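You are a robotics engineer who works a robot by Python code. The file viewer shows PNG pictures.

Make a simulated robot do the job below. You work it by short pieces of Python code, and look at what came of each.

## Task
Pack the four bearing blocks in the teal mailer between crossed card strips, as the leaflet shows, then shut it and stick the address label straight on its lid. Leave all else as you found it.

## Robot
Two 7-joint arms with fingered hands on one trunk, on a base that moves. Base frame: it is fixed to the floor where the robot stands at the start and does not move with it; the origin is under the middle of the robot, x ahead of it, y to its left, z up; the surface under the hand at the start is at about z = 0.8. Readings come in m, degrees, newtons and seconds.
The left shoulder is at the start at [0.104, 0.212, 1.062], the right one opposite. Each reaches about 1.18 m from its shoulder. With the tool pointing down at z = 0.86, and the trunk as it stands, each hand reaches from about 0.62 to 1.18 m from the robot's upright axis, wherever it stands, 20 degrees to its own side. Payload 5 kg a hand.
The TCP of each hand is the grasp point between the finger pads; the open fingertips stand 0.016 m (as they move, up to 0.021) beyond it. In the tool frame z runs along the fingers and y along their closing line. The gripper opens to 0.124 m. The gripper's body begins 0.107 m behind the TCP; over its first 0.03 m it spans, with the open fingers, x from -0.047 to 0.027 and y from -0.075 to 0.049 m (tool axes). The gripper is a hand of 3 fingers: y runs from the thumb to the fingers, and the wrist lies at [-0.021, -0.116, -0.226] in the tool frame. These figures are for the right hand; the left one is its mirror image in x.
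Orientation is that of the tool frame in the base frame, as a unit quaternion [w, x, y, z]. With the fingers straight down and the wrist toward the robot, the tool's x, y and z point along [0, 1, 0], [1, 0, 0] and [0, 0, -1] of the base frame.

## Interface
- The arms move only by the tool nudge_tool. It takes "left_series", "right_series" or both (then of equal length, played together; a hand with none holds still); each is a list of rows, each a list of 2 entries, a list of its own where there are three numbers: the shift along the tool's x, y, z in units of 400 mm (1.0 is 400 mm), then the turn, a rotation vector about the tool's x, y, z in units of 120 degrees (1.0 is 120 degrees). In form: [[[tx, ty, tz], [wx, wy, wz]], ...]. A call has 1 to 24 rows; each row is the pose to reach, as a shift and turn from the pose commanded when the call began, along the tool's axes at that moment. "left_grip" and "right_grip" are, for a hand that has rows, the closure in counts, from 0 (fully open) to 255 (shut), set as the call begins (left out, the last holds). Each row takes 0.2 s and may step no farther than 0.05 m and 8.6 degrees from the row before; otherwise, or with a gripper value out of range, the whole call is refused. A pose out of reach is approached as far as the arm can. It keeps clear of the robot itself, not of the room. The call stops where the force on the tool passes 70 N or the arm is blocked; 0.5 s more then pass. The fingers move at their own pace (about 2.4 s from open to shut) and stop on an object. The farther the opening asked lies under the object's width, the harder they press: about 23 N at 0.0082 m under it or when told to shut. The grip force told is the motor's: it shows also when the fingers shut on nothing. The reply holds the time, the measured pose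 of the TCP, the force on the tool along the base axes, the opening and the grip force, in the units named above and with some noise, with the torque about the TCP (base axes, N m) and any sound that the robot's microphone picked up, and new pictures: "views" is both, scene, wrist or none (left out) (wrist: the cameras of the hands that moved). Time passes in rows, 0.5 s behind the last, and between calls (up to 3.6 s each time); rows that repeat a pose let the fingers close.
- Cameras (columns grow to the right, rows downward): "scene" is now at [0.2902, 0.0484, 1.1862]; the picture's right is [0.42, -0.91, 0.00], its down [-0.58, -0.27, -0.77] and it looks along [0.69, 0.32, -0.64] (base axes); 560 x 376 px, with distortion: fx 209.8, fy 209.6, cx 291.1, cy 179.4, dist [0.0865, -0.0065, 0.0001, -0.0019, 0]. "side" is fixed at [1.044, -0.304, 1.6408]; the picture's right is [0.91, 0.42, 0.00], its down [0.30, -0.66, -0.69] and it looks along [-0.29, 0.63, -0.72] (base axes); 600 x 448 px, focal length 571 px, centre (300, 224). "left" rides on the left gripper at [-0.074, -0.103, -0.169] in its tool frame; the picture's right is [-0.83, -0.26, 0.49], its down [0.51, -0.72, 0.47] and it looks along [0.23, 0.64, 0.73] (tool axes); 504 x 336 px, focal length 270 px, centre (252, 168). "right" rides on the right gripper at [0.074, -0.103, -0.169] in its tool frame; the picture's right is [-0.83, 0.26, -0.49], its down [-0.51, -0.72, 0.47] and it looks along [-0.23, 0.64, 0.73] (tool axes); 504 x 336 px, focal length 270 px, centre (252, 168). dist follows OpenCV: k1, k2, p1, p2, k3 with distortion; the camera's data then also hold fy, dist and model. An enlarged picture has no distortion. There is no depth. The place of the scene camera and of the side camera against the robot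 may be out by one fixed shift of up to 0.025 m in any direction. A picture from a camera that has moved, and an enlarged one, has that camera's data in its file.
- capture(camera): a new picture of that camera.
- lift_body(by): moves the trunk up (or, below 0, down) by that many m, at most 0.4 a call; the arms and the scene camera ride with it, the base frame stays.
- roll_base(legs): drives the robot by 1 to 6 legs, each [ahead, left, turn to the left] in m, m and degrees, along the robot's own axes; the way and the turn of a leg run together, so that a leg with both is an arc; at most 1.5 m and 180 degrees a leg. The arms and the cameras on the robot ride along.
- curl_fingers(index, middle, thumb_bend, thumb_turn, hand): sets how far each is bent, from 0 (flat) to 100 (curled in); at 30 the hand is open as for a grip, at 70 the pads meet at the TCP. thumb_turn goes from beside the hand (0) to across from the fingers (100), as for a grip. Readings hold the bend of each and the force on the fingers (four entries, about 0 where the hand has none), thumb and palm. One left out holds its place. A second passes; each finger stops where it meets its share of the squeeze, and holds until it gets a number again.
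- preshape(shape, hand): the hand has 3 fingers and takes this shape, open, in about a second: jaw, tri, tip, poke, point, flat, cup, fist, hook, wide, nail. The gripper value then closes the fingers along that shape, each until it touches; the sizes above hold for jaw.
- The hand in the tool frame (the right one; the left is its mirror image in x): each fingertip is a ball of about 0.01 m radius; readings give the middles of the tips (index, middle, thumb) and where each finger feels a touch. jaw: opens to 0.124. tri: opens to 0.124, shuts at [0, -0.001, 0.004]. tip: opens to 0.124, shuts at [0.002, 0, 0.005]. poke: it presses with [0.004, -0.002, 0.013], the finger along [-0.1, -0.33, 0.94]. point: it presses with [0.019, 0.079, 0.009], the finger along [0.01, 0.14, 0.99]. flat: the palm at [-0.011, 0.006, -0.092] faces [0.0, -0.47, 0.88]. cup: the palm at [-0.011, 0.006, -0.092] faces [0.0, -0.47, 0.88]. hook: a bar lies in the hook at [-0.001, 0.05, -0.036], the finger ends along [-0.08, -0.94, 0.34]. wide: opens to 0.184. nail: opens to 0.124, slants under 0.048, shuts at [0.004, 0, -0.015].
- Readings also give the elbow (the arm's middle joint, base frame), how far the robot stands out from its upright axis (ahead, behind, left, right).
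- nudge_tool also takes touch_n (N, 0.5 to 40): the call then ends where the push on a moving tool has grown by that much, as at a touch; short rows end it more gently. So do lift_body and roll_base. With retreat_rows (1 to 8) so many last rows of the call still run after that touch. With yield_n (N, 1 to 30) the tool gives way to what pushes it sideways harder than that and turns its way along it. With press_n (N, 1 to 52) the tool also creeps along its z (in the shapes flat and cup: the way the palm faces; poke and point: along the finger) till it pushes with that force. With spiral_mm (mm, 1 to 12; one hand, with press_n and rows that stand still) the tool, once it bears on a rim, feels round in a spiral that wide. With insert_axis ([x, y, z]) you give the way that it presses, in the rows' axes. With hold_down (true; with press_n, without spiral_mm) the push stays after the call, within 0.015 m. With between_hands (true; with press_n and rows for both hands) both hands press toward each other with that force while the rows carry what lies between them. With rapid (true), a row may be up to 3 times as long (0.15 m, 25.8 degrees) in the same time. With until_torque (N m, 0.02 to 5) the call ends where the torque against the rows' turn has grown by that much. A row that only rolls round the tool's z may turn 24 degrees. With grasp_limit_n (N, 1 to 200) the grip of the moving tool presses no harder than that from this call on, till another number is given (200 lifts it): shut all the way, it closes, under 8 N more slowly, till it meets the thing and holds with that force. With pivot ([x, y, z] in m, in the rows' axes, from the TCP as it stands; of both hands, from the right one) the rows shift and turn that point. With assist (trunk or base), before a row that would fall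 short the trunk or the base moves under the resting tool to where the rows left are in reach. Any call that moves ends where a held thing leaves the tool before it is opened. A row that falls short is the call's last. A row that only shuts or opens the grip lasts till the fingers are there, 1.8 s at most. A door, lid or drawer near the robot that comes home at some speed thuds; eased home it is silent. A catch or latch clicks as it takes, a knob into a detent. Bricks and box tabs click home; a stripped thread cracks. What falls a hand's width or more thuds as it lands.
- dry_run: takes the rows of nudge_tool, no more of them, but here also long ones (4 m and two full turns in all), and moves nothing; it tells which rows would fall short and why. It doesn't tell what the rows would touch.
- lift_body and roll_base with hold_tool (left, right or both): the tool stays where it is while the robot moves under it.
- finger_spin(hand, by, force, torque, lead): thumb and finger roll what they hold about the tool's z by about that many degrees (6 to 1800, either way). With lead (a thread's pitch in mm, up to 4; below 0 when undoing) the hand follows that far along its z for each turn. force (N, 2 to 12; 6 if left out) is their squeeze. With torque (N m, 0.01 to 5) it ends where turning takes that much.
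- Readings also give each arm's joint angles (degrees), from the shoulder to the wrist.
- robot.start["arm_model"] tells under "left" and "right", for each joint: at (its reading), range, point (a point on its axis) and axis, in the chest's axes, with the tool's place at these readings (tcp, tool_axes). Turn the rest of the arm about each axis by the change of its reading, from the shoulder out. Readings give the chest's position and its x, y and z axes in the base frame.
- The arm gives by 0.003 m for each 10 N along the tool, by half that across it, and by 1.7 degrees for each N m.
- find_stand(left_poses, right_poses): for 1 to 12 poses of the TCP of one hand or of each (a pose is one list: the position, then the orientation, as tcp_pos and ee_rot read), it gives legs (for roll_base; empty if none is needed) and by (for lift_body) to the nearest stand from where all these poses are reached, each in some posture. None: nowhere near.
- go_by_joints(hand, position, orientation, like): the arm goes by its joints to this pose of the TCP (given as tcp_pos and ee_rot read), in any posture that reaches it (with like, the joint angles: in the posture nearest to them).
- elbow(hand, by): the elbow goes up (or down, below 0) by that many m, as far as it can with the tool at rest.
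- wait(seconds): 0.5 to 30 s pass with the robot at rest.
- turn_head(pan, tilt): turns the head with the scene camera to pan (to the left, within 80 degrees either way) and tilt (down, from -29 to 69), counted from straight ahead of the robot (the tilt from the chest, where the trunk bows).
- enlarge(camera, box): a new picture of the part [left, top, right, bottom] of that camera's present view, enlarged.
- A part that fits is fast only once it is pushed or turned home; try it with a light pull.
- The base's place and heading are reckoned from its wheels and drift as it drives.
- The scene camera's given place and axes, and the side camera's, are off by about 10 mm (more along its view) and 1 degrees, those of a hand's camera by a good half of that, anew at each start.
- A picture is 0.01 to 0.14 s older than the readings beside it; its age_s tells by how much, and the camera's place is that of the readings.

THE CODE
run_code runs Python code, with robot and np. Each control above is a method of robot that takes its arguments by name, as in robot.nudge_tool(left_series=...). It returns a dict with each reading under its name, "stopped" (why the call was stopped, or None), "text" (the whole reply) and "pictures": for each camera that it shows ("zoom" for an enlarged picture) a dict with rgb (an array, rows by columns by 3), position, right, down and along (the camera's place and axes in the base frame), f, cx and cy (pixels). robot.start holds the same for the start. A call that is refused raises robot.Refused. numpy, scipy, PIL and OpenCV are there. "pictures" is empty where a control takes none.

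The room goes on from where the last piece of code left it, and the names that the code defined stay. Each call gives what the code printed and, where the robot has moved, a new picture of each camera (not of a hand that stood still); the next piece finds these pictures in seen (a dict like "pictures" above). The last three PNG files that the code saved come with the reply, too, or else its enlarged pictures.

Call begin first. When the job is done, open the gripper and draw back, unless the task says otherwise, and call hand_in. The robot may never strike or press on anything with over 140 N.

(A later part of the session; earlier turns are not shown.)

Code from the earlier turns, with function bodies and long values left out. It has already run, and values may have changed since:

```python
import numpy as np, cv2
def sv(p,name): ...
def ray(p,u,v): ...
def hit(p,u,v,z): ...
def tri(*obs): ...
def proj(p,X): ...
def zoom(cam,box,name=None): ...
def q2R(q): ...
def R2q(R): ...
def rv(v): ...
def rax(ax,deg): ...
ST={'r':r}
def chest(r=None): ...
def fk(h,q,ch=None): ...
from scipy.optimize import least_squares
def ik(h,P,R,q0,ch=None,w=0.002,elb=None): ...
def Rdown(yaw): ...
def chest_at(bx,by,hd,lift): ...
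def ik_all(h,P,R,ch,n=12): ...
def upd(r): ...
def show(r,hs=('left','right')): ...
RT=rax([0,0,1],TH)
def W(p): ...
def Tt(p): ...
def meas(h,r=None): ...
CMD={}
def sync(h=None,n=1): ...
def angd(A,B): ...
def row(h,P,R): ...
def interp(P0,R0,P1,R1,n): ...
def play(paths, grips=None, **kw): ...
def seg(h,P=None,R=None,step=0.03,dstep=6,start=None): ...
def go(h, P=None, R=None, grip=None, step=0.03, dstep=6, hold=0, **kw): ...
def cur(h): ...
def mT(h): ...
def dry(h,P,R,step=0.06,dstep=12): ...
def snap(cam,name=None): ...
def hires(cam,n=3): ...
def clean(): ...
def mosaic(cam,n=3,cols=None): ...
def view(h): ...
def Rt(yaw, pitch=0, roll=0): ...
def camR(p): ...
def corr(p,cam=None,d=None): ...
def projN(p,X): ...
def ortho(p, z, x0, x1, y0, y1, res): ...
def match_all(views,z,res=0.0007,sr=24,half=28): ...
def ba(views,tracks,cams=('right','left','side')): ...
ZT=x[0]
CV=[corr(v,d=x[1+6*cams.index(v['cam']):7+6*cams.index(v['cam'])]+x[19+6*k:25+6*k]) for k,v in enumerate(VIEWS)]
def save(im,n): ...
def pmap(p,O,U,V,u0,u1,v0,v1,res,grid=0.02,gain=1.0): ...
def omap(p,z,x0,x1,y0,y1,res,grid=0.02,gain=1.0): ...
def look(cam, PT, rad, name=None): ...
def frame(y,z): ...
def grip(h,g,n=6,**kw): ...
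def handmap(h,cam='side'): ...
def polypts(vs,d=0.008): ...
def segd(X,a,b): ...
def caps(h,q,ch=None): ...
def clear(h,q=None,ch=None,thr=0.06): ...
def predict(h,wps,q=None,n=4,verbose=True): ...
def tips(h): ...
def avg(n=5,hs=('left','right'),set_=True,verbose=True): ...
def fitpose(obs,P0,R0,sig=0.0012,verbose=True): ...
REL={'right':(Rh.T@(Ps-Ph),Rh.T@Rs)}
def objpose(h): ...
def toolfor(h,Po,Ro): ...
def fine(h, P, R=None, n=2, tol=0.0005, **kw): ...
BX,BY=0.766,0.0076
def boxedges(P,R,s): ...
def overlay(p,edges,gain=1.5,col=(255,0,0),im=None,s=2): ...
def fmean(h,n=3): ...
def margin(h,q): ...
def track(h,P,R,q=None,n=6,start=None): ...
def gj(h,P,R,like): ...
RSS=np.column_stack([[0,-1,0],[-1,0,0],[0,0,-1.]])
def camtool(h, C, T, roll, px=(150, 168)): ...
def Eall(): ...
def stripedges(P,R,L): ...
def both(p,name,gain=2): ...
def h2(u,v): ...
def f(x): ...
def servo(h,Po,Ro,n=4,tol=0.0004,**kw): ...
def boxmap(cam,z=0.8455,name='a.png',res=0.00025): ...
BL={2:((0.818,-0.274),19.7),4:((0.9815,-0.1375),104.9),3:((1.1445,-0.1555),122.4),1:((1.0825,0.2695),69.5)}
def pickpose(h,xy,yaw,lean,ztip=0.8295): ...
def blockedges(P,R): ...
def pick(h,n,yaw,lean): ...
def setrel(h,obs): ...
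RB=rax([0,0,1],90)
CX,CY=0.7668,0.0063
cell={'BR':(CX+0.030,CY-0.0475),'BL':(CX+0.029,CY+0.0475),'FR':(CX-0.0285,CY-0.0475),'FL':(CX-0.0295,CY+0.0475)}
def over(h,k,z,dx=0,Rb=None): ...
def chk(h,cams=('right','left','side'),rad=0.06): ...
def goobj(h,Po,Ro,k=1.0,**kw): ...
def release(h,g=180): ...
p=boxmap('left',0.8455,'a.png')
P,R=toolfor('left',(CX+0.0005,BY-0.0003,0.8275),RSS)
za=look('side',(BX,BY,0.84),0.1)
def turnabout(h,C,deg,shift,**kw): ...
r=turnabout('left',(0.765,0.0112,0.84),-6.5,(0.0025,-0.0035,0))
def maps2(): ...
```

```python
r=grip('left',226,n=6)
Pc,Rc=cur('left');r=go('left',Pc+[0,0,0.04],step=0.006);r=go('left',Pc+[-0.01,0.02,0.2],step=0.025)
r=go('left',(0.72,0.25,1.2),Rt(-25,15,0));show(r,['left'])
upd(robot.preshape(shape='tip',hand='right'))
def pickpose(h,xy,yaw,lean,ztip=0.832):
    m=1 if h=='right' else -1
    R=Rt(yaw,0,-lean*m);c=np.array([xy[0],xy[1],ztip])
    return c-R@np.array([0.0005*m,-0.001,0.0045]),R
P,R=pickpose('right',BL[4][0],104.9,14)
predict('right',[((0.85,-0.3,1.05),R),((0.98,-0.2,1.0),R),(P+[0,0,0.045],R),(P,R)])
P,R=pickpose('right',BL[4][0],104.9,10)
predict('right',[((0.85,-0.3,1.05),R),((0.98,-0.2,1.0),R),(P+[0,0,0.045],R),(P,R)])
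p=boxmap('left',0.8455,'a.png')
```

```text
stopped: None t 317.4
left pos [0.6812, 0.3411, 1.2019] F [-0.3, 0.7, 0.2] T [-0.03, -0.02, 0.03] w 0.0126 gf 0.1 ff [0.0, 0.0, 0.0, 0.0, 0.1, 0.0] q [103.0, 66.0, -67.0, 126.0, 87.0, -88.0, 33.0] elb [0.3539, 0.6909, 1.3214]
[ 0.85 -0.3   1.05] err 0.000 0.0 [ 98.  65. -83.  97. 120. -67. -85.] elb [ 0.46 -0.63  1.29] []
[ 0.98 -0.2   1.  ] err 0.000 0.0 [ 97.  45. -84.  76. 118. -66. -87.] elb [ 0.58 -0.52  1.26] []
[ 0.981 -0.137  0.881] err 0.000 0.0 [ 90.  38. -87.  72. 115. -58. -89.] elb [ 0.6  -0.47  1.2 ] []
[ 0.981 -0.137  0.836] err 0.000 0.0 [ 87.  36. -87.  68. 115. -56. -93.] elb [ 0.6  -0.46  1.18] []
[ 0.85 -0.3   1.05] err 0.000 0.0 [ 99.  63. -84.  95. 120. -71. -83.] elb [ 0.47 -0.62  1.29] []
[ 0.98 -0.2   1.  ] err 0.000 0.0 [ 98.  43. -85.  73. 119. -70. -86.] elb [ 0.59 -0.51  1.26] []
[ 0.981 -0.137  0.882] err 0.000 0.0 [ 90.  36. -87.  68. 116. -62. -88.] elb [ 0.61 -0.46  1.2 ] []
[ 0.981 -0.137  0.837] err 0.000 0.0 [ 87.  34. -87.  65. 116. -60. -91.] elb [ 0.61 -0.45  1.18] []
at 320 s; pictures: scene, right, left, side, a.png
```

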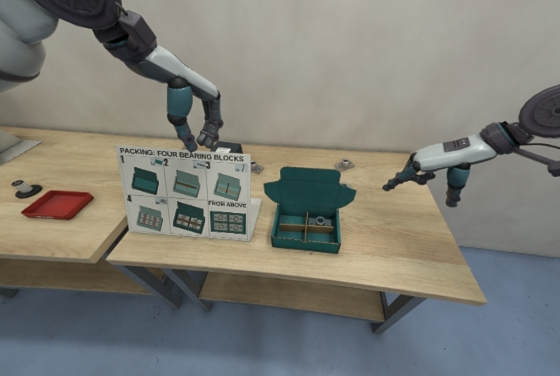

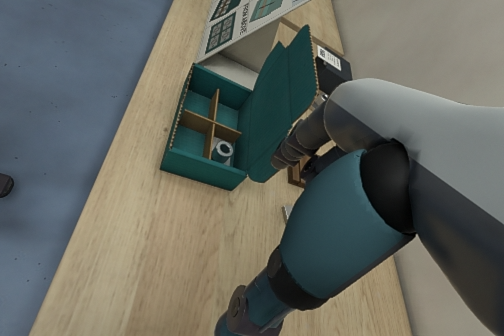

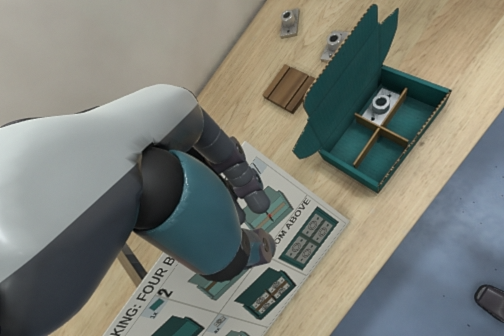

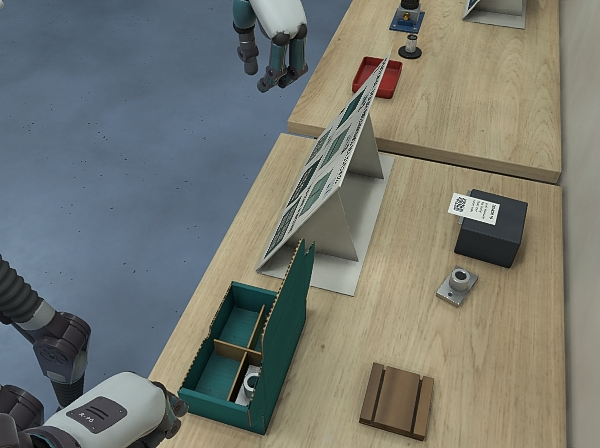

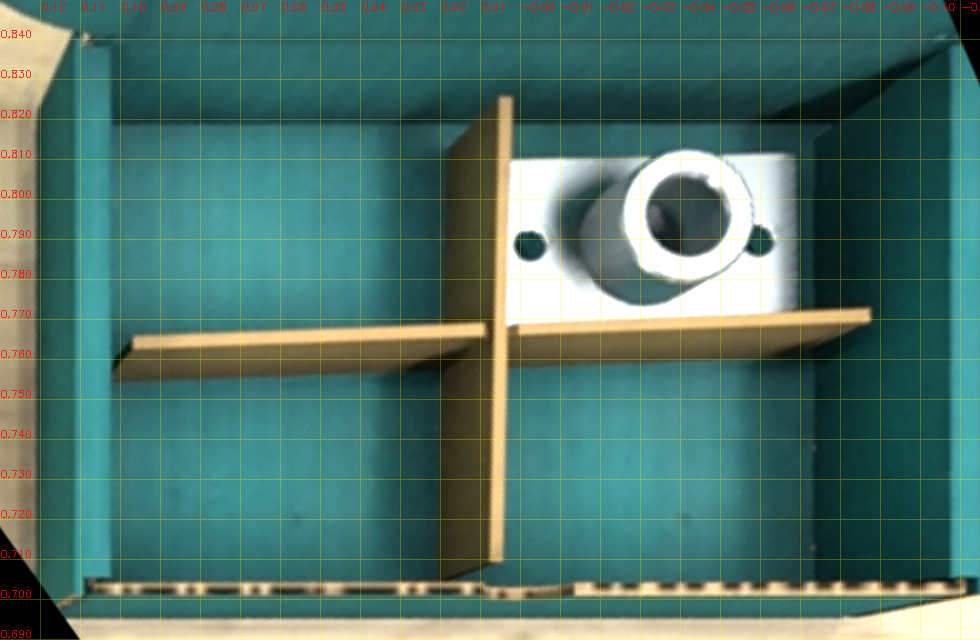

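```python
BL[4]=((0.9812,-0.1375),104.9)
P,R=pickpose('right',BL[4][0],104.9,14)
r=go('right',(0.85,-0.3,1.05),R,grip=140);print(r['right_fingertips']);r=go('right',(0.98,-0.2,1.0),R)
r=pick('right',4,104.9,14)
zs=chk('right',('right','side','scene'),0.055)
```

```text
[[0.0013, 0.0355, 0.0046], [-0.0123, -0.005, -0.0569], [-0.0001, -0.0408, 0.0039]]
[]
[] err [ 0.      0.001  -0.0003]
stopped: None t 332.9
right pos [0.9895, -0.0067, 0.8357] F [0.0, -0.6, -0.7] T [-0.02, 0.0, 0.05] w 0.0287 gf 18.1 ff [15.8, 0.1, 0.0, 0.1, 16.4, 0.1] q [87.0, 36.0, -86.0, 68.0, 115.0, -56.0, -92.0] elb [0.6585, -0.3818, 1.177]
  | right_touch: [[0.0002, 0.0167, 0.0051], -, [0.0, -0.0178, 0.0027]]
[[ 0.9737 -0.1142  0.8303]
 [ 0.9763 -0.1415  0.9076]
 [ 0.9878 -0.1605  0.8323]]
stopped: None t 334.1
right pos [0.9909, -0.0065, 0.8656] F [-0.2, -0.1, -2.1] T [-0.01, 0.03, -0.02] w 0.0282 gf 17.7 ff [15.7, 0.0, 0.1, 0.0, 16.1, 0.2] q [89.0, 37.0, -86.0, 70.0, 115.0, -57.0, -90.0] elb [0.6589, -0.3844, 1.1956]
  | right_touch: [[0.0001, 0.0166, 0.0052], -, [0.0005, -0.0178, 0.0029]]
(array([ 0.2609,  0.0665, -1.05  ]), array([ 0.0155,  0.003 , -0.01  ]))
at 335 s; pictures: scene, right, side, a.png, b.png, c.png
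```

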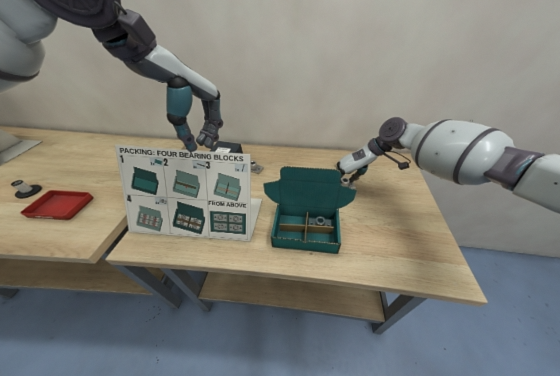

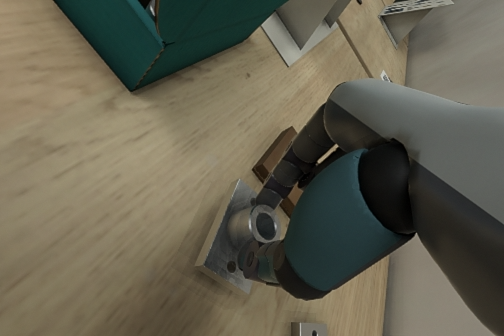

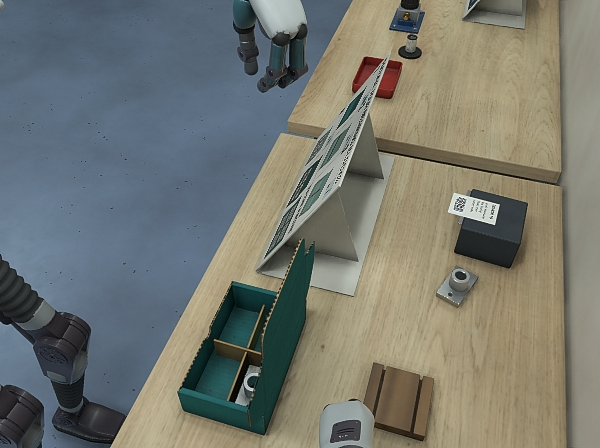

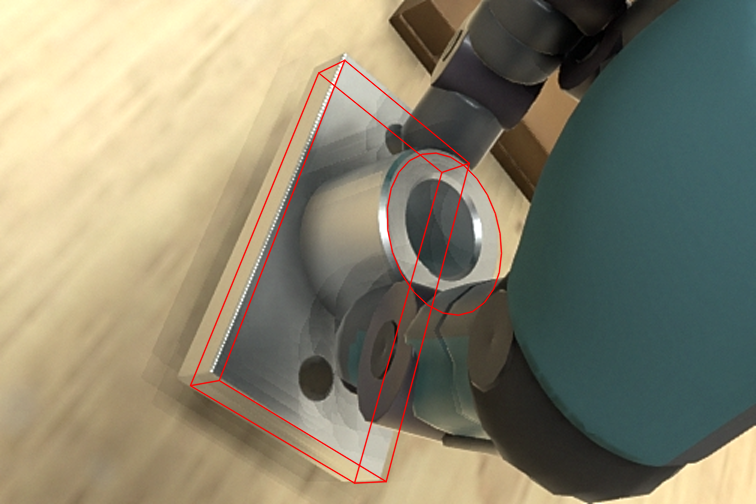

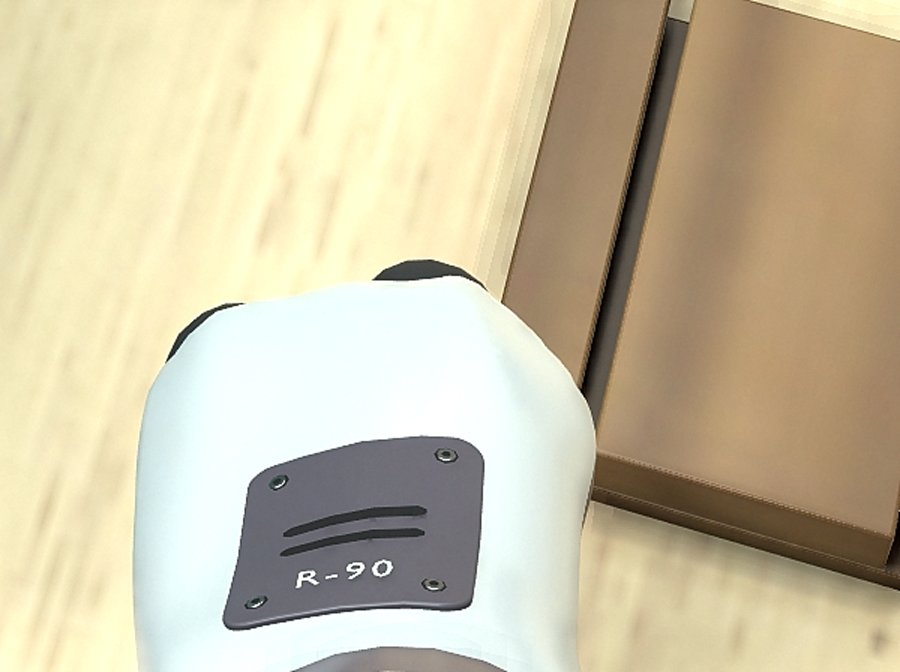

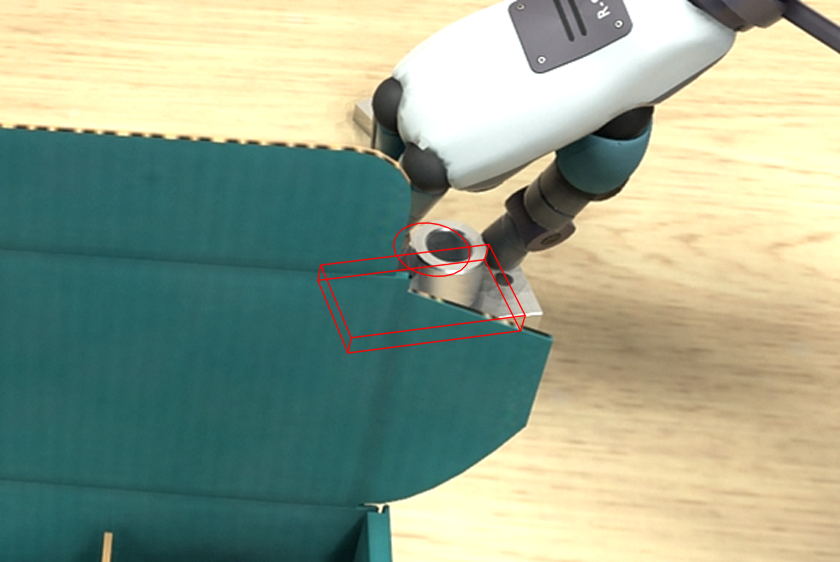

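```python
def h15(u,v): return (u/1.5,v/1.5)
REL['right']=(REL['right'][0]+np.array([0.001,0.001,0]),REL['right'][1])
cell['BL']=(0.7965,0.052)
w=[toolfor('right',(0.97,-0.2,0.93),RB),toolfor('right',(0.9,-0.26,0.93),RB),toolfor('right',(0.77,-0.25,0.93),RB),toolfor('right',(0.76,-0.1,0.92),RB),over('right','BL',0.91,-0.025),over('right','BL',0.87)]
predict('right',w+[over('right','BL',0.805)])
for x_ in w[:-1]: r=go('right',*x_,step=0.02)
r=go('right',*w[-1],step=0.012,touch_n=4)
r=goobj('right',(*cell['BL'],0.851),RB,k=0.7,step=0.008,touch_n=3);show(r,['right']);print(objpose('right')[0]-[*cell['BL'],0])
zs=chk('right',('right','left'))
```

```text
[ 0.97  -0.199  0.965] err 0.000 0.0 [ 96.  48. -87.  83. 111. -53. -71.] elb [ 0.56 -0.54  1.25] []
[ 0.9   -0.259  0.965] err 0.000 0.0 [ 94.  59. -87.  94. 111. -52. -71.] elb [ 0.49 -0.6   1.26] []
[ 0.77  -0.249  0.965] err 0.000 0.0 [ 93.  71. -90. 115. 104. -46. -61.] elb [ 0.41 -0.65  1.28] []
[ 0.76  -0.099  0.955] err 0.000 0.0 [ 94.  57. -92. 120.  85. -43. -35.] elb [ 0.5  -0.59  1.25] [(0.053, 'palm', 'lid')]
[0.772 0.053 0.945] err 0.000 0.0 [ 93.  39. -92. 115.  71. -45. -16.] elb [ 0.6  -0.48  1.22] [(0.041, 'palm', 'lid'), (0.057, 'thumb', 'lid')]
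[0.797 0.053 0.905] err 0.000 0.0 [ 91.  38. -94. 109.  72. -42. -21.] elb [ 0.61 -0.47  1.2 ] [(0.016, 'palm', 'lid'), (0.02, 'wrist', 'lid'), (0.032, 'thumb', 'lid'), (0.044, 'fore2', 'lid')]
[0.797 0.053 0.84 ] err 0.000 0.0 [ 87.  36. -96. 105.  69. -38. -23.] elb [ 0.6  -0.46  1.17] [(0.012, 'fore2', 'lid'), (0.013, 'wrist', 'lid'), (0.016, 'palm', 'lid'), (0.032, 'thumb', 'lid')]
stopped: None t 347.9
right pos [0.7837, 0.1544, 0.8865] F [0.0, 0.8, -0.4] T [0.02, 0.03, 0.05] w 0.0281 gf 17.8 ff [15.5, 0.0, 0.0, 0.1, 16.1, 0.0] q [90.0, 37.0, -95.0, 108.0, 72.0, -40.0, -22.0] elb [0.6605, -0.3845, 1.199]
  | right_touch: [[-0.0001, 0.0159, 0.0051], -, [0.0002, -0.018, 0.0028]]
[ 0.0001 -0.0022  0.852 ]
at 348 s; pictures: scene, right, side, a.png, b.png
```

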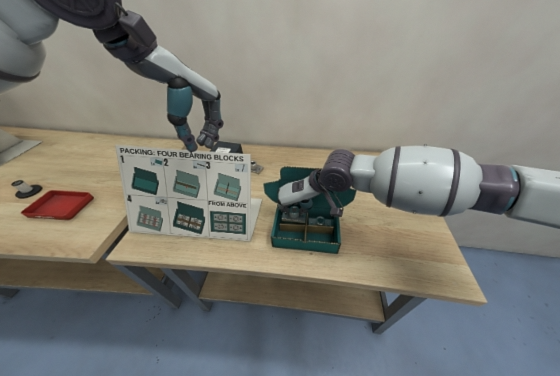

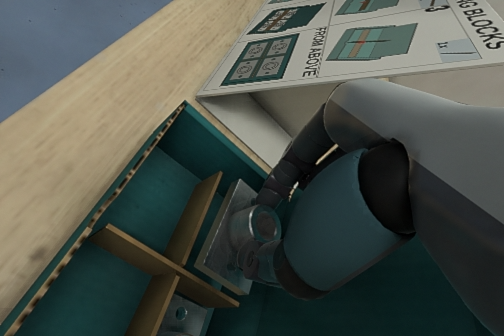

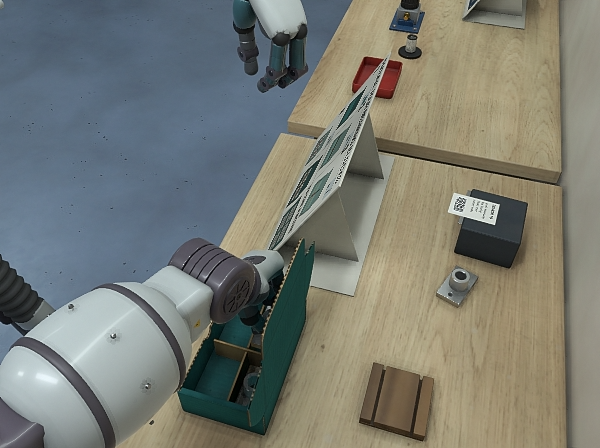

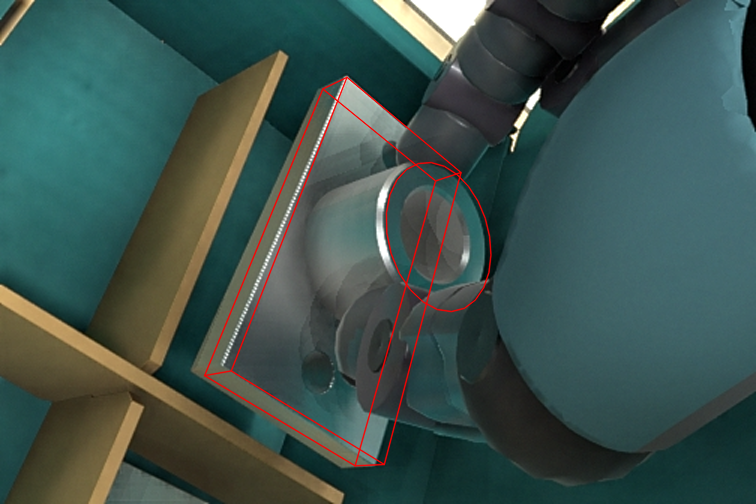

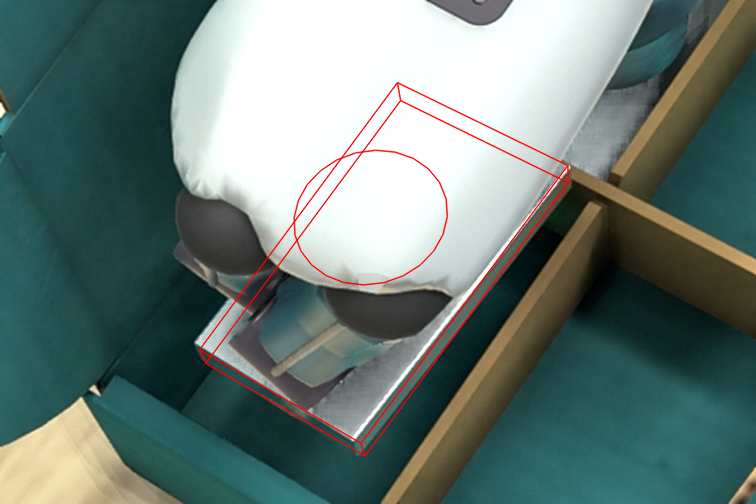

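```python
def lower(h,k,Rb=None):
    Rb=RB if Rb is None else Rb
    r=goobj(h,(*cell[k],0.849),Rb,k=0.6,step=0.003,hold=1);print(objpose(h)[0]-[*cell[k],0])
    r=goobj(h,(*cell[k],0.822),Rb,k=0.6,step=0.005,touch_n=2.5);print(objpose(h)[0]-[*cell[k],0])
    if r['stopped']:return False
    e=np.array([*cell[k],0.801])-objpose(h)[0]
    r=go(h,cur(h)[0]+e*[0.6,0.6,1],step=0.002,touch_n=2.5)
    show(r,[h]);print(objpose(h)[0]-[*cell[k],0],fmean(h,2))
    return objpose(h)[0][2]<0.811
if lower('right','BL'):
    r=release('right',181)
    r=go('right',(0.74,-0.2,1.0),step=0.025)
    p=boxmap('left',0.8455,'a.png');sv(p,'b.png')
```

```text
[-0.0003  0.0006  0.8494]
[-0.0001 -0.0007  0.8206]
STOP stopped in row 10 (right hand): the force on the tool changed by as much as was asked; the commanded pose now lies on the row's line, as far along as the tool got
stopped: stopped in row 10 (right hand): the force on the tool changed by as much as was asked; the commanded pose now lies on the row's line, as far along as the tool got t 352.9
right pos [0.7837, 0.1571, 0.8395] F [0.0, 0.1, 0.2] T [0.06, 0.02, 0.01] w 0.0268 gf 18.2 ff [15.0, 0.0, 0.0, 0.0, 15.7, 0.0] q [87.0, 36.0, -96.0, 105.0, 69.0, -38.0, -23.0] elb [0.6588, -0.3784, 1.1768]
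  | right_touch: [[0.0007, 0.017, 0.0064], -, [-0.0003, -0.017, 0.0028]]
[0.0004 0.0005 0.805 ] (array([ 0.3144, -0.2935,  0.    ]), array([ 0.0502, -0.0016, -0.02  ]))
stopped: None t 356.1
right pos [0.7837, 0.157, 0.8392] F [0.2, -0.3, 0.0] T [-0.01, 0.0, 0.0] w 0.0358 gf 0.0 ff [0.1, 0.1, 0.0, 0.0, 0.0, 0.0] q [87.0, 36.0, -96.0, 105.0, 69.0, -38.0, -23.0] elb [0.6588, -0.3784, 1.1768]
[[0.0009, 0.0278, 0.0049], [-0.0119, -0.0038, -0.0564], [-0.0002, -0.0285, 0.0024]]
[0.4, -0.4, 1.4] [0.0, 0.0, 0.1, 0.1, 0.0, 0.0]
at 362 s; pictures: scene, right, side, a.png, b.png
```

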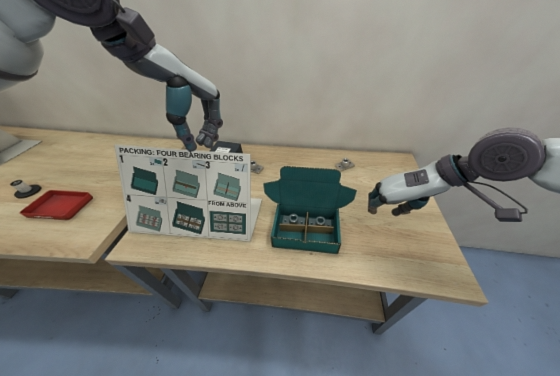

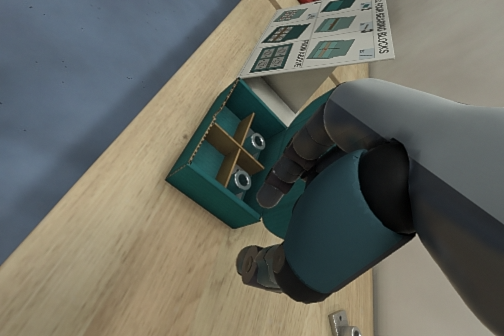

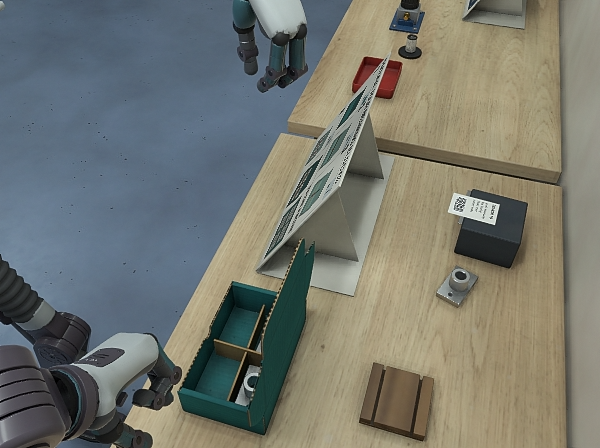

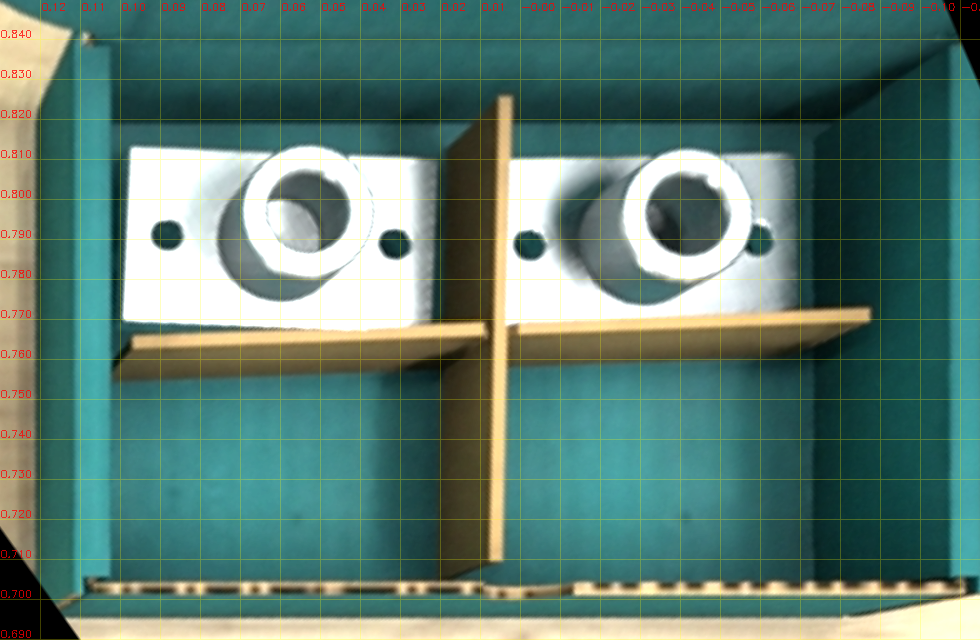

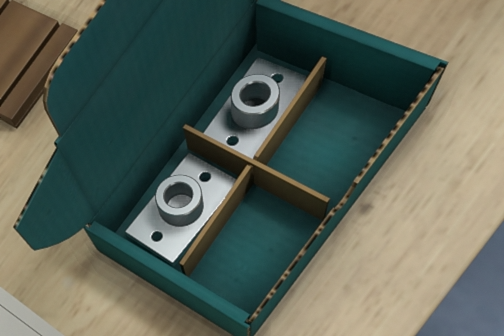

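```python
T0=np.zeros(3);RT0=RT.copy()
def W(p): return RT@np.array(p,float)+T0
def Tp(p): return RT.T@(np.array(p,float)-T0)
# Tt stays for vectors; Tp for points
def cur(h): return Tp(CMD[h][0]),RT.T@CMD[h][1]
def mT(h): P,R=meas(h);return Tp(P),RT.T@R
_corr0=corr
def corr(p,cam=None,d=None):
    q=_corr0(p,cam,d)
    if q['cam']=='side':
        q['position']=W(RT0.T@q['position'])
        for k in('right','down','along'):q[k]=RT@RT0.T@q[k]
    return q
def pmap(p,O,U,V,u0,u1,v0,v1,res,grid=0.02,gain=1.0):
    su=np.sign(u1-u0);sv_=np.sign(v1-v0)
    us=u0+su*(np.arange(int(round(abs(u1-u0)/res)))+0.5)*res;vs=v0+sv_*(np.arange(int(round(abs(v1-v0)/res)))+0.5)*res
    UU,VV=np.meshgrid(us,vs);Pw=(np.array(O,float)+UU[...,None]*np.array(U,float)+VV[...,None]*np.array(V,float))@RT.T+T0
    uv,dz=projN(p,Pw);uv[dz<0.01]=-100
    im=cv2.remap(p['rgb'],(uv[...,0]-0.5).astype(np.float32),(uv[...,1]-0.5).astype(np.float32),cv2.INTER_LINEAR)
    im=np.clip(im.astype(float)*gain,0,255).astype(np.uint8).copy()
    if grid:
        ov=im.copy()
        for v in np.arange(np.ceil(min(v0,v1)/grid)*grid,max(v0,v1),grid):
            r_=int(round(abs(v-v0)/res-0.5));cv2.line(ov,(0,r_),(im.shape[1],r_),(255,255,0),1);cv2.putText(im,'%.3f'%v,(0,r_-2),0,0.35,(255,0,0),1)
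        for u in np.arange(np.ceil(min(u0,u1)/grid)*grid,max(u0,u1),grid):
            c_=int(round(abs(u-u0)/res-0.5));cv2.line(ov,(c_,0),(c_,im.shape[0]),(255,255,0),1);cv2.putText(im,('%.2f' if grid>=0.01 else '%.3f')%u,(c_+1,10),0,0.35,(255,0,0),1)
        im=cv2.addWeighted(im,0.75,ov,0.25,0)
    return im
def caps(h,q,ch=None):
    P,R,pts,_=fk(h,q,ch);m=1 if h=='right' else -1
    def T(x,y,z): return P+R@np.array([m*x,y,z])
    u=(pts[5]-pts[4]);u/=np.linalg.norm(u)
    C={'upper':(pts[2],pts[3],0.09),'fore':(pts[3]*0.5+pts[4]*0.5,pts[5]-u*0.15,0.085),'fore2':(pts[5]-u*0.15,pts[5],0.056),'wrist':(pts[5],pts[6],0.045),'palm':(pts[6],T(-0.01,0.02,-0.11),0.036),'thumb':(T(0,-0.035,-0.12),T(0,-0.045,-0.07),0.02),'cam':(T(0.074,-0.103,-0.169),T(0.07,-0.11,-0.18),0.022)}
    return {k:(Tp(a),Tp(b),r_) for k,(a,b,r_) in C.items()}
def hp_map(p):
    im=omap(p,ZT,0.62,1.3,-0.52,0.55,0.0007,grid=0)
    f=im.astype(np.float32);R_,G_,B_=f[...,0],f[...,1],f[...,2]
    m=(R_>90)&(R_>B_*1.25)&(R_<B_*1.85)&(G_>R_*0.72)
    m=cv2.morphologyEx(m.astype(np.uint8),cv2.MORPH_CLOSE,np.ones((5,5),np.uint8));m=cv2.erode(m,np.ones((13,13),np.uint8))>0
    g=np.log(f.mean(2)+5);mf=m.astype(np.float32)
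    return ((cv2.GaussianBlur(g,(0,0),1.0)-cv2.GaussianBlur(g*mf,(0,0),5)/(cv2.GaussianBlur(mf,(0,0),5)+1e-6))*mf).astype(np.float32),m
ms=[hp_map(v) for v in CV];REF=(sum(a_*m for a_,m in ms)/(sum(m.astype(float) for _,m in ms)+1e-6)).astype(np.float32);REFM=sum(m.astype(int) for _,m in ms)>0
def reloc(views,apply=True,sr=30,half=28):
    global RT,T0
    A=[];B=[];res=0.0007
    for p in views:
        hp,m=hp_map(p);H,Wd=hp.shape
        for i in range(half+sr,H-half-sr,30):
            for j in range(half+sr,Wd-half-sr,30):
                if m[i-half:i+half+1,j-half:j+half+1].mean()<0.97 or REFM[i-half:i+half+1,j-half:j+half+1].mean()<0.97:continue
                c_=cv2.matchTemplate(REF[i-half-sr:i+half+sr+1,j-half-sr:j+half+sr+1],hp[i-half:i+half+1,j-half:j+half+1],cv2.TM_CCOEFF_NORMED);a_,b_=np.unravel_index(c_.argmax(),c_.shape)
                if c_[a_,b_]<0.6 or a_ in(0,2*sr) or b_ in(0,2*sr):continue
                da=0.5*(c_[a_-1,b_]-c_[a_+1,b_])/(c_[a_-1,b_]-2*c_[a_,b_]+c_[a_+1,b_]);db=0.5*(c_[a_,b_-1]-c_[a_,b_+1])/(c_[a_,b_-1]-2*c_[a_,b_]+c_[a_,b_+1])
                X=np.array([1.3-(i+0.5)*res,0.55-(j+0.5)*res]);A.append(X);B.append(X-np.array([a_-sr+da,b_-sr+db])*res)
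    A=np.array(A);B=np.array(B);C=np.array([BX,BY])
    def f(x):
        c_,s_=np.cos(x[2]),np.sin(x[2]);return (((B-C)@np.array([[c_,s_],[-s_,c_]])+C+x[:2]-A)/0.0007).ravel()
    s=least_squares(f,np.zeros(3),loss='soft_l1',x_scale=0.001);x_=s.x
    print('reloc n',len(A),'shift mm',(x_[:2]*1000).round(1),'deg',np.degrees(x_[2]).round(2),'med',np.median(np.abs(s.fun))*0.7)
    if apply:
        Rz=rv([0,0,x_[2]]);C3=np.array([BX,BY,0]);T0=T0+RT@(C3+np.array([x_[0],x_[1],0])-Rz@C3);RT=RT@Rz
reloc([corr(mosaic('left',2,[1]))],apply=False)
v=CV[4];sv(v,'a.png');ps=corr(snap('side')[0])
zoom('side',[0,240,200,448],'b.png')
clean()
```

```text
reloc n 133 shift mm [ 0.6 -1.1] deg -0.02 med 0.3326758632205273
at 362 s; pictures: a.png, b.png
```

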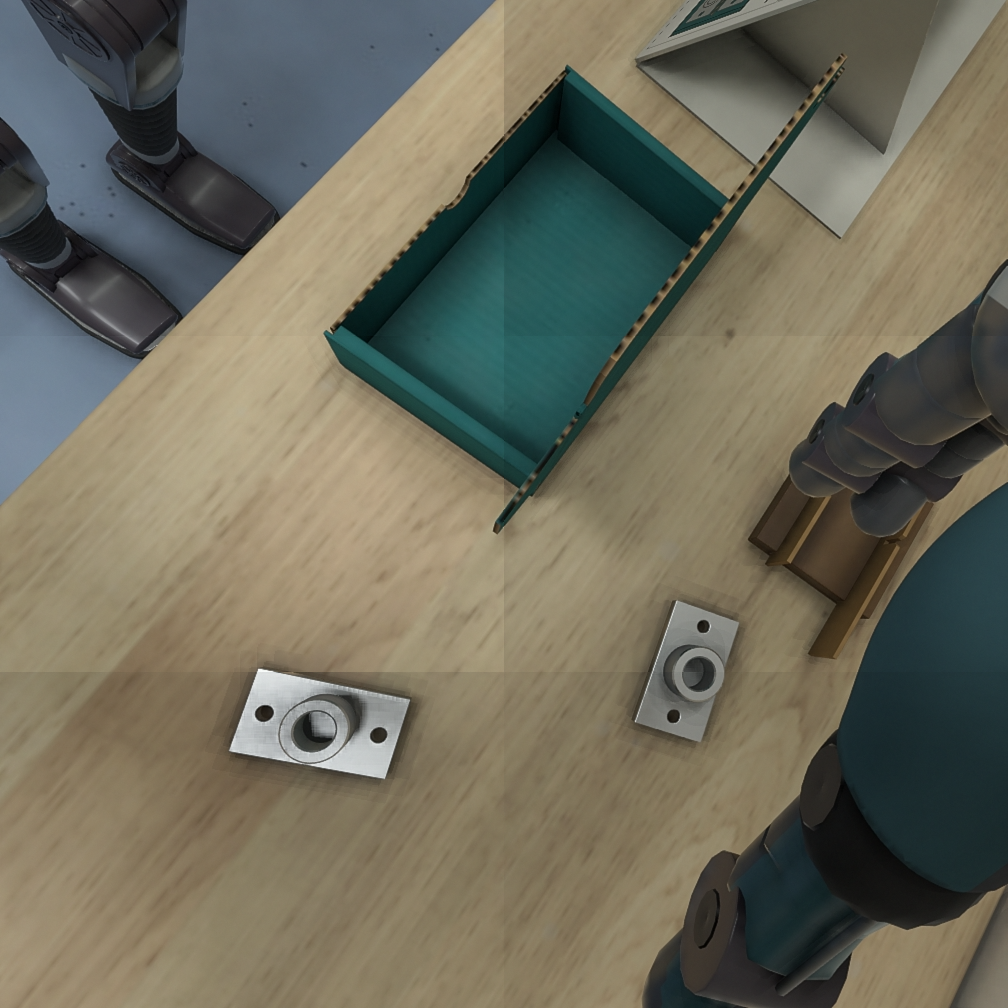

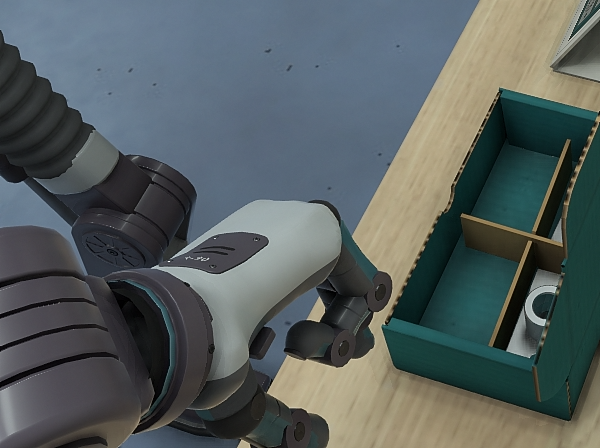

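```python
print('toe',Tp(hit(v,272,222,0.03)))
for z in(0.4,0.5,0.6): print('knee',z,Tp(hit(v,150,90,z)),Tp(hit(ps,63,300,z)))
print(ST['r']['robot x, y, heading'],ST['r']['chest position'])
cp,cR=chest()
for fw in(0.13,0.17):
    ch=(cp+RT@np.array([fw,0,0]),cR)
    for h,n,yaw,lean,q0 in(('right',3,122.4,8,[87,36,-86,68,115,-56,-92]),('left',1,-110.5,8,[87,36,-86,68,115,-56,-92])):
        P,R=pickpose(h,BL[n][0],yaw,lean)
        for elb in(None,1.3,1.4):
            q,e,a_,pts=ik(h,W(P),RT@R,np.array(q0,float),ch,elb=elb);print(fw,h,q.round(0),round(e,4),Tp(pts[3]).round(2),clear(h,q,ch,0.08))
```

```text
toe [0.2828 0.1258 0.03  ]
knee 0.4 [0.276 0.077 0.4  ] [0.117  0.2504 0.4   ]
knee 0.5 [0.3371 0.0496 0.5   ] [0.1867 0.1951 0.5   ]
knee 0.6 [0.3982 0.0222 0.6   ] [0.2565 0.1397 0.6   ]
[0.1733, 0.0238, 7.9] [0.1998, 0.0292, 1.3286]
0.13 right [  90.   24.  -85.   42.  119.  -80. -114.] 0.0 [ 0.78 -0.36  1.18] [(0.032, 'fore2', 'wall'), (0.043, 'wrist', 'wall'), (0.065, 'palm', 'wall')]
0.13 right [  96.   23. -103.   42.  135.  -75. -118.] 0.0 [ 0.79 -0.36  1.22] [(0.032, 'fore2', 'wall'), (0.043, 'wrist', 'wall'), (0.065, 'palm', 'wall')]
0.13 right [ 100.   22. -116.   42.  147.  -72. -122.] 0.0 [ 0.8  -0.35  1.24] [(0.032, 'fore2', 'wall'), (0.043, 'wrist', 'wall'), (0.065, 'palm', 'wall')]
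0.13 left [  87.   41.  -85.   63.  119.  -71. -104.] 0.0 [0.71 0.51 1.19] [(-0.019, 'fore', 'leaf'), (0.01, 'thumb', 'disp'), (0.064, 'palm', 'disp'), (0.065, 'fore2', 'leaf')]
0.13 left [  97.   41. -104.   63.  134.  -64. -109.] 0.0 [0.72 0.5  1.24] [(0.01, 'thumb', 'disp'), (0.014, 'fore', 'leaf'), (0.064, 'palm', 'disp'), (0.078, 'fore2', 'leaf')]
0.13 left [ 104.   38. -120.   63.  147.  -60. -114.] 0.0 [0.74 0.49 1.28] [(0.01, 'thumb', 'disp'), (0.039, 'fore', 'leaf'), (0.064, 'palm', 'disp')]
0.17 right [  89.   30.  -86.   56.  119.  -76. -109.] 0.0 [ 0.8  -0.42  1.18] [(0.032, 'fore2', 'wall'), (0.043, 'wrist', 'wall'), (0.065, 'palm', 'wall')]
0.17 right [  97.   30. -105.   56.  135.  -69. -114.] 0.0 [ 0.82 -0.41  1.23] [(0.032, 'fore2', 'wall'), (0.043, 'wrist', 'wall'), (0.065, 'palm', 'wall')]
0.17 right [ 103.   27. -120.   56.  148.  -65. -119.] 0.0 [ 0.83 -0.4   1.27] [(0.032, 'fore2', 'wall'), (0.043, 'wrist', 'wall'), (0.065, 'palm', 'wall')]
0.17 left [  86.   46.  -86.   72.  119.  -67. -100.] 0.0 [0.72 0.54 1.19] [(-0.014, 'fore', 'leaf'), (0.01, 'thumb', 'disp'), (0.064, 'palm', 'disp'), (0.07, 'fore2', 'leaf')]
0.17 left [  97.   45. -105.   72.  132.  -61. -105.] 0.0 [0.74 0.53 1.24] [(0.01, 'thumb', 'disp'), (0.021, 'fore', 'leaf'), (0.064, 'palm', 'disp')]
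0.17 left [ 106.   43. -121.   72.  144.  -56. -112.] 0.0 [0.76 0.52 1.29] [(0.01, 'thumb', 'disp'), (0.048, 'fore', 'leaf'), (0.064, 'palm', 'disp')]
at 362 s; pictures: none, as the robot has not moved
```

```python
r=go('right',(0.72,-0.25,1.2),Rt(60,15,0));r=go('left',(0.70,0.25,1.24),Rt(-25,20,0));show(r)
def drive(legs,**kw):
    b0=np.array(ST['r']['robot x, y, heading']);r=upd(robot.roll_base(legs=legs,**kw));r=upd(robot.wait(seconds=0.5));sync()
    print(r['stopped'],r['robot x, y, heading'],Tp([*r['robot x, y, heading'][:2],0]));return r
r=drive([[0.18,0,0]]);show(r)
vs=[corr(mosaic('left',2,[1])),corr(mosaic('right',2,[0]))]
reloc(vs[:1],apply=False);reloc(vs[1:],apply=False);reloc(vs);clean()
```

```text
stopped: None t 364.5
left pos [0.6601, 0.3373, 1.2415] F [-0.6, -1.0, -0.4] T [0.05, -0.04, -0.02] w 0.0126 gf 0.1 ff [0.1, 0.0, 0.1, 0.0, 0.1, 0.0] q [107.0, 64.0, -66.0, 124.0, 93.0, -96.0, 34.0] elb [0.368, 0.6852, 1.3343]
right pos [0.7448, -0.1549, 1.1977] F [0.1, -0.1, 0.5] T [0.05, 0.0, 0.03] w 0.0358 gf 0.0 ff [0.0, 0.1, 0.0, 0.0, 0.0, 0.1] q [115.0, 69.0, -83.0, 122.0, 102.0, -78.0, -5.0] elb [0.5079, -0.5761, 1.359]
None [0.3495, 0.0441, 7.7] [ 0.3523 -0.0019  0.    ]
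stopped: None t 367.1
left pos [0.8381, 0.3604, 1.2416] F [0.0, -0.1, -0.4] T [-0.02, -0.02, 0.0] w 0.0126 gf 0.1 ff [0.0, 0.0, 0.0, 0.0, 0.0, 0.0] q [107.0, 64.0, -66.0, 124.0, 93.0, -96.0, 34.0] elb [0.5462, 0.7048, 1.3355]
right pos [0.9177, -0.1336, 1.1981] F [-0.1, -0.9, 0.5] T [0.0, 0.02, -0.04] w 0.0358 gf 0.0 ff [0.0, 0.1, 0.0, 0.0, 0.1, 0.0] q [115.0, 69.0, -83.0, 122.0, 102.0, -79.0, -5.0] elb [0.6806, -0.5596, 1.3563]
reloc n 276 shift mm [-5.7 -1.4] deg -0.23 med 0.10951140010667658
reloc n 286 shift mm [-6.9 -2.8] deg -0.02 med 0.13848614128107728
reloc n 562 shift mm [-6.3 -2.3] deg -0.11 med 0.42336703783699825
at 367 s; pictures: scene, right, left, side, 543_zoom.png, 544_zoom.png, 545_zoom.png
```

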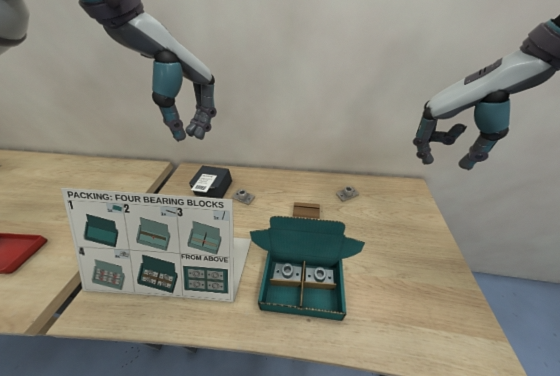

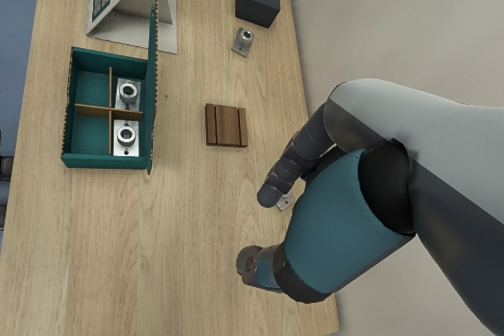

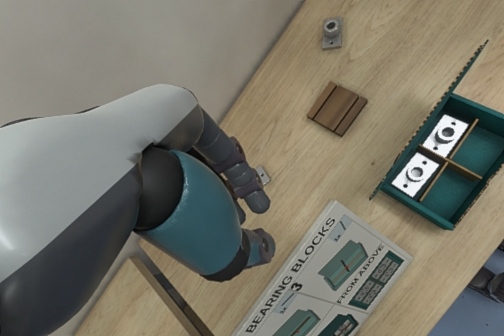

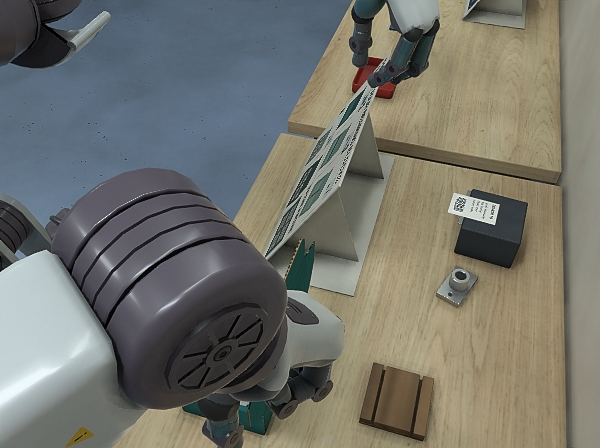

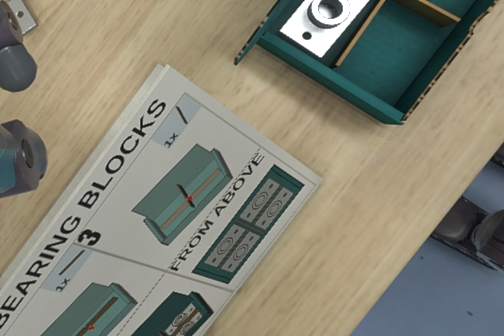

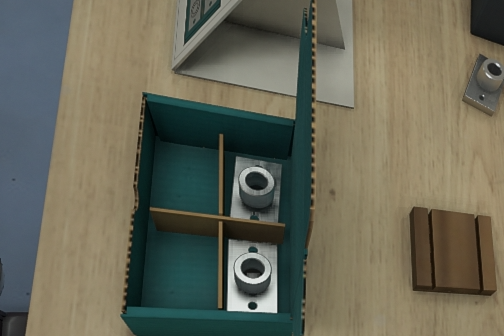

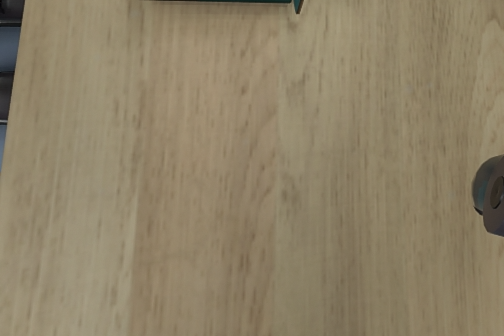

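```python
P,R=pickpose('right',BL[3][0],122.4,12)
predict('right',[((1.05,-0.22,1.05),R),(P+[0,0,0.045],R),(P,R)])
print(dry('right',P+[0,0,0.045],R))
r=go('right',(1.03,-0.22,1.05),R,grip=140);show(r,['right'])
r=go('right',P+[0,0,0.08],R,step=0.02,touch_n=8);show(r,['right']);print(clear('right'))
z=look('right',(*BL[3][0],0.82),0.06);z2=look('left',(*BL[3][0],0.82),0.06)
save(np.hstack([overlay(q,blockedges(np.array([*BL[3][0],ZT]),rax([0,0,1],122.4)),gain=1.2,s=1.25) for q in(z,z2)]),'a.png')
```

```text
[ 1.05 -0.22  1.05] err 0.000 0.0 [ 96.  53. -79.  90. 120. -79. -93.] elb [ 0.71 -0.57  1.27] []
[ 1.144 -0.155  0.882] err 0.000 0.0 [  88.   36.  -82.   65.  116.  -74. -105.] elb [ 0.79 -0.46  1.19] [(0.046, 'fore2', 'wall'), (0.057, 'wrist', 'wall')]
[ 1.144 -0.155  0.837] err 0.000 0.0 [  85.   34.  -82.   62.  116.  -72. -109.] elb [ 0.79 -0.44  1.17] [(0.046, 'fore2', 'wall'), (0.057, 'wrist', 'wall')]
every row is in reach
right fingertips at the last pose, as now bent (base frame): [[1.13, 0.013, 0.877], [1.15, -0.011, 0.94], [1.167, -0.03, 0.879]]
stopped: None t 370.3
right pos [1.0437, -0.0874, 1.0513] F [-0.9, 0.7, -0.5] T [-0.04, 0.05, 0.0] w 0.0538 gf 0.1 ff [0.0, 0.0, 0.0, 0.0, 0.0, 0.0] q [97.0, 55.0, -80.0, 94.0, 120.0, -77.0, -92.0] elb [0.7643, -0.4848, 1.2723]
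stopped: None t 378.3
right pos [1.1487, -0.0086, 0.917] F [-0.1, 0.8, 0.1] T [0.01, 0.01, -0.04] w 0.0538 gf 0.1 ff [0.0, 0.0, 0.1, 0.1, 0.0, 0.0] q [91.0, 37.0, -83.0, 68.0, 118.0, -75.0, -103.0] elb [0.8402, -0.3584, 1.2123]
[(0.046, 'fore2', 'wall'), (0.057, 'wrist', 'wall')]
at 378 s; pictures: scene, right, side, a.png
```

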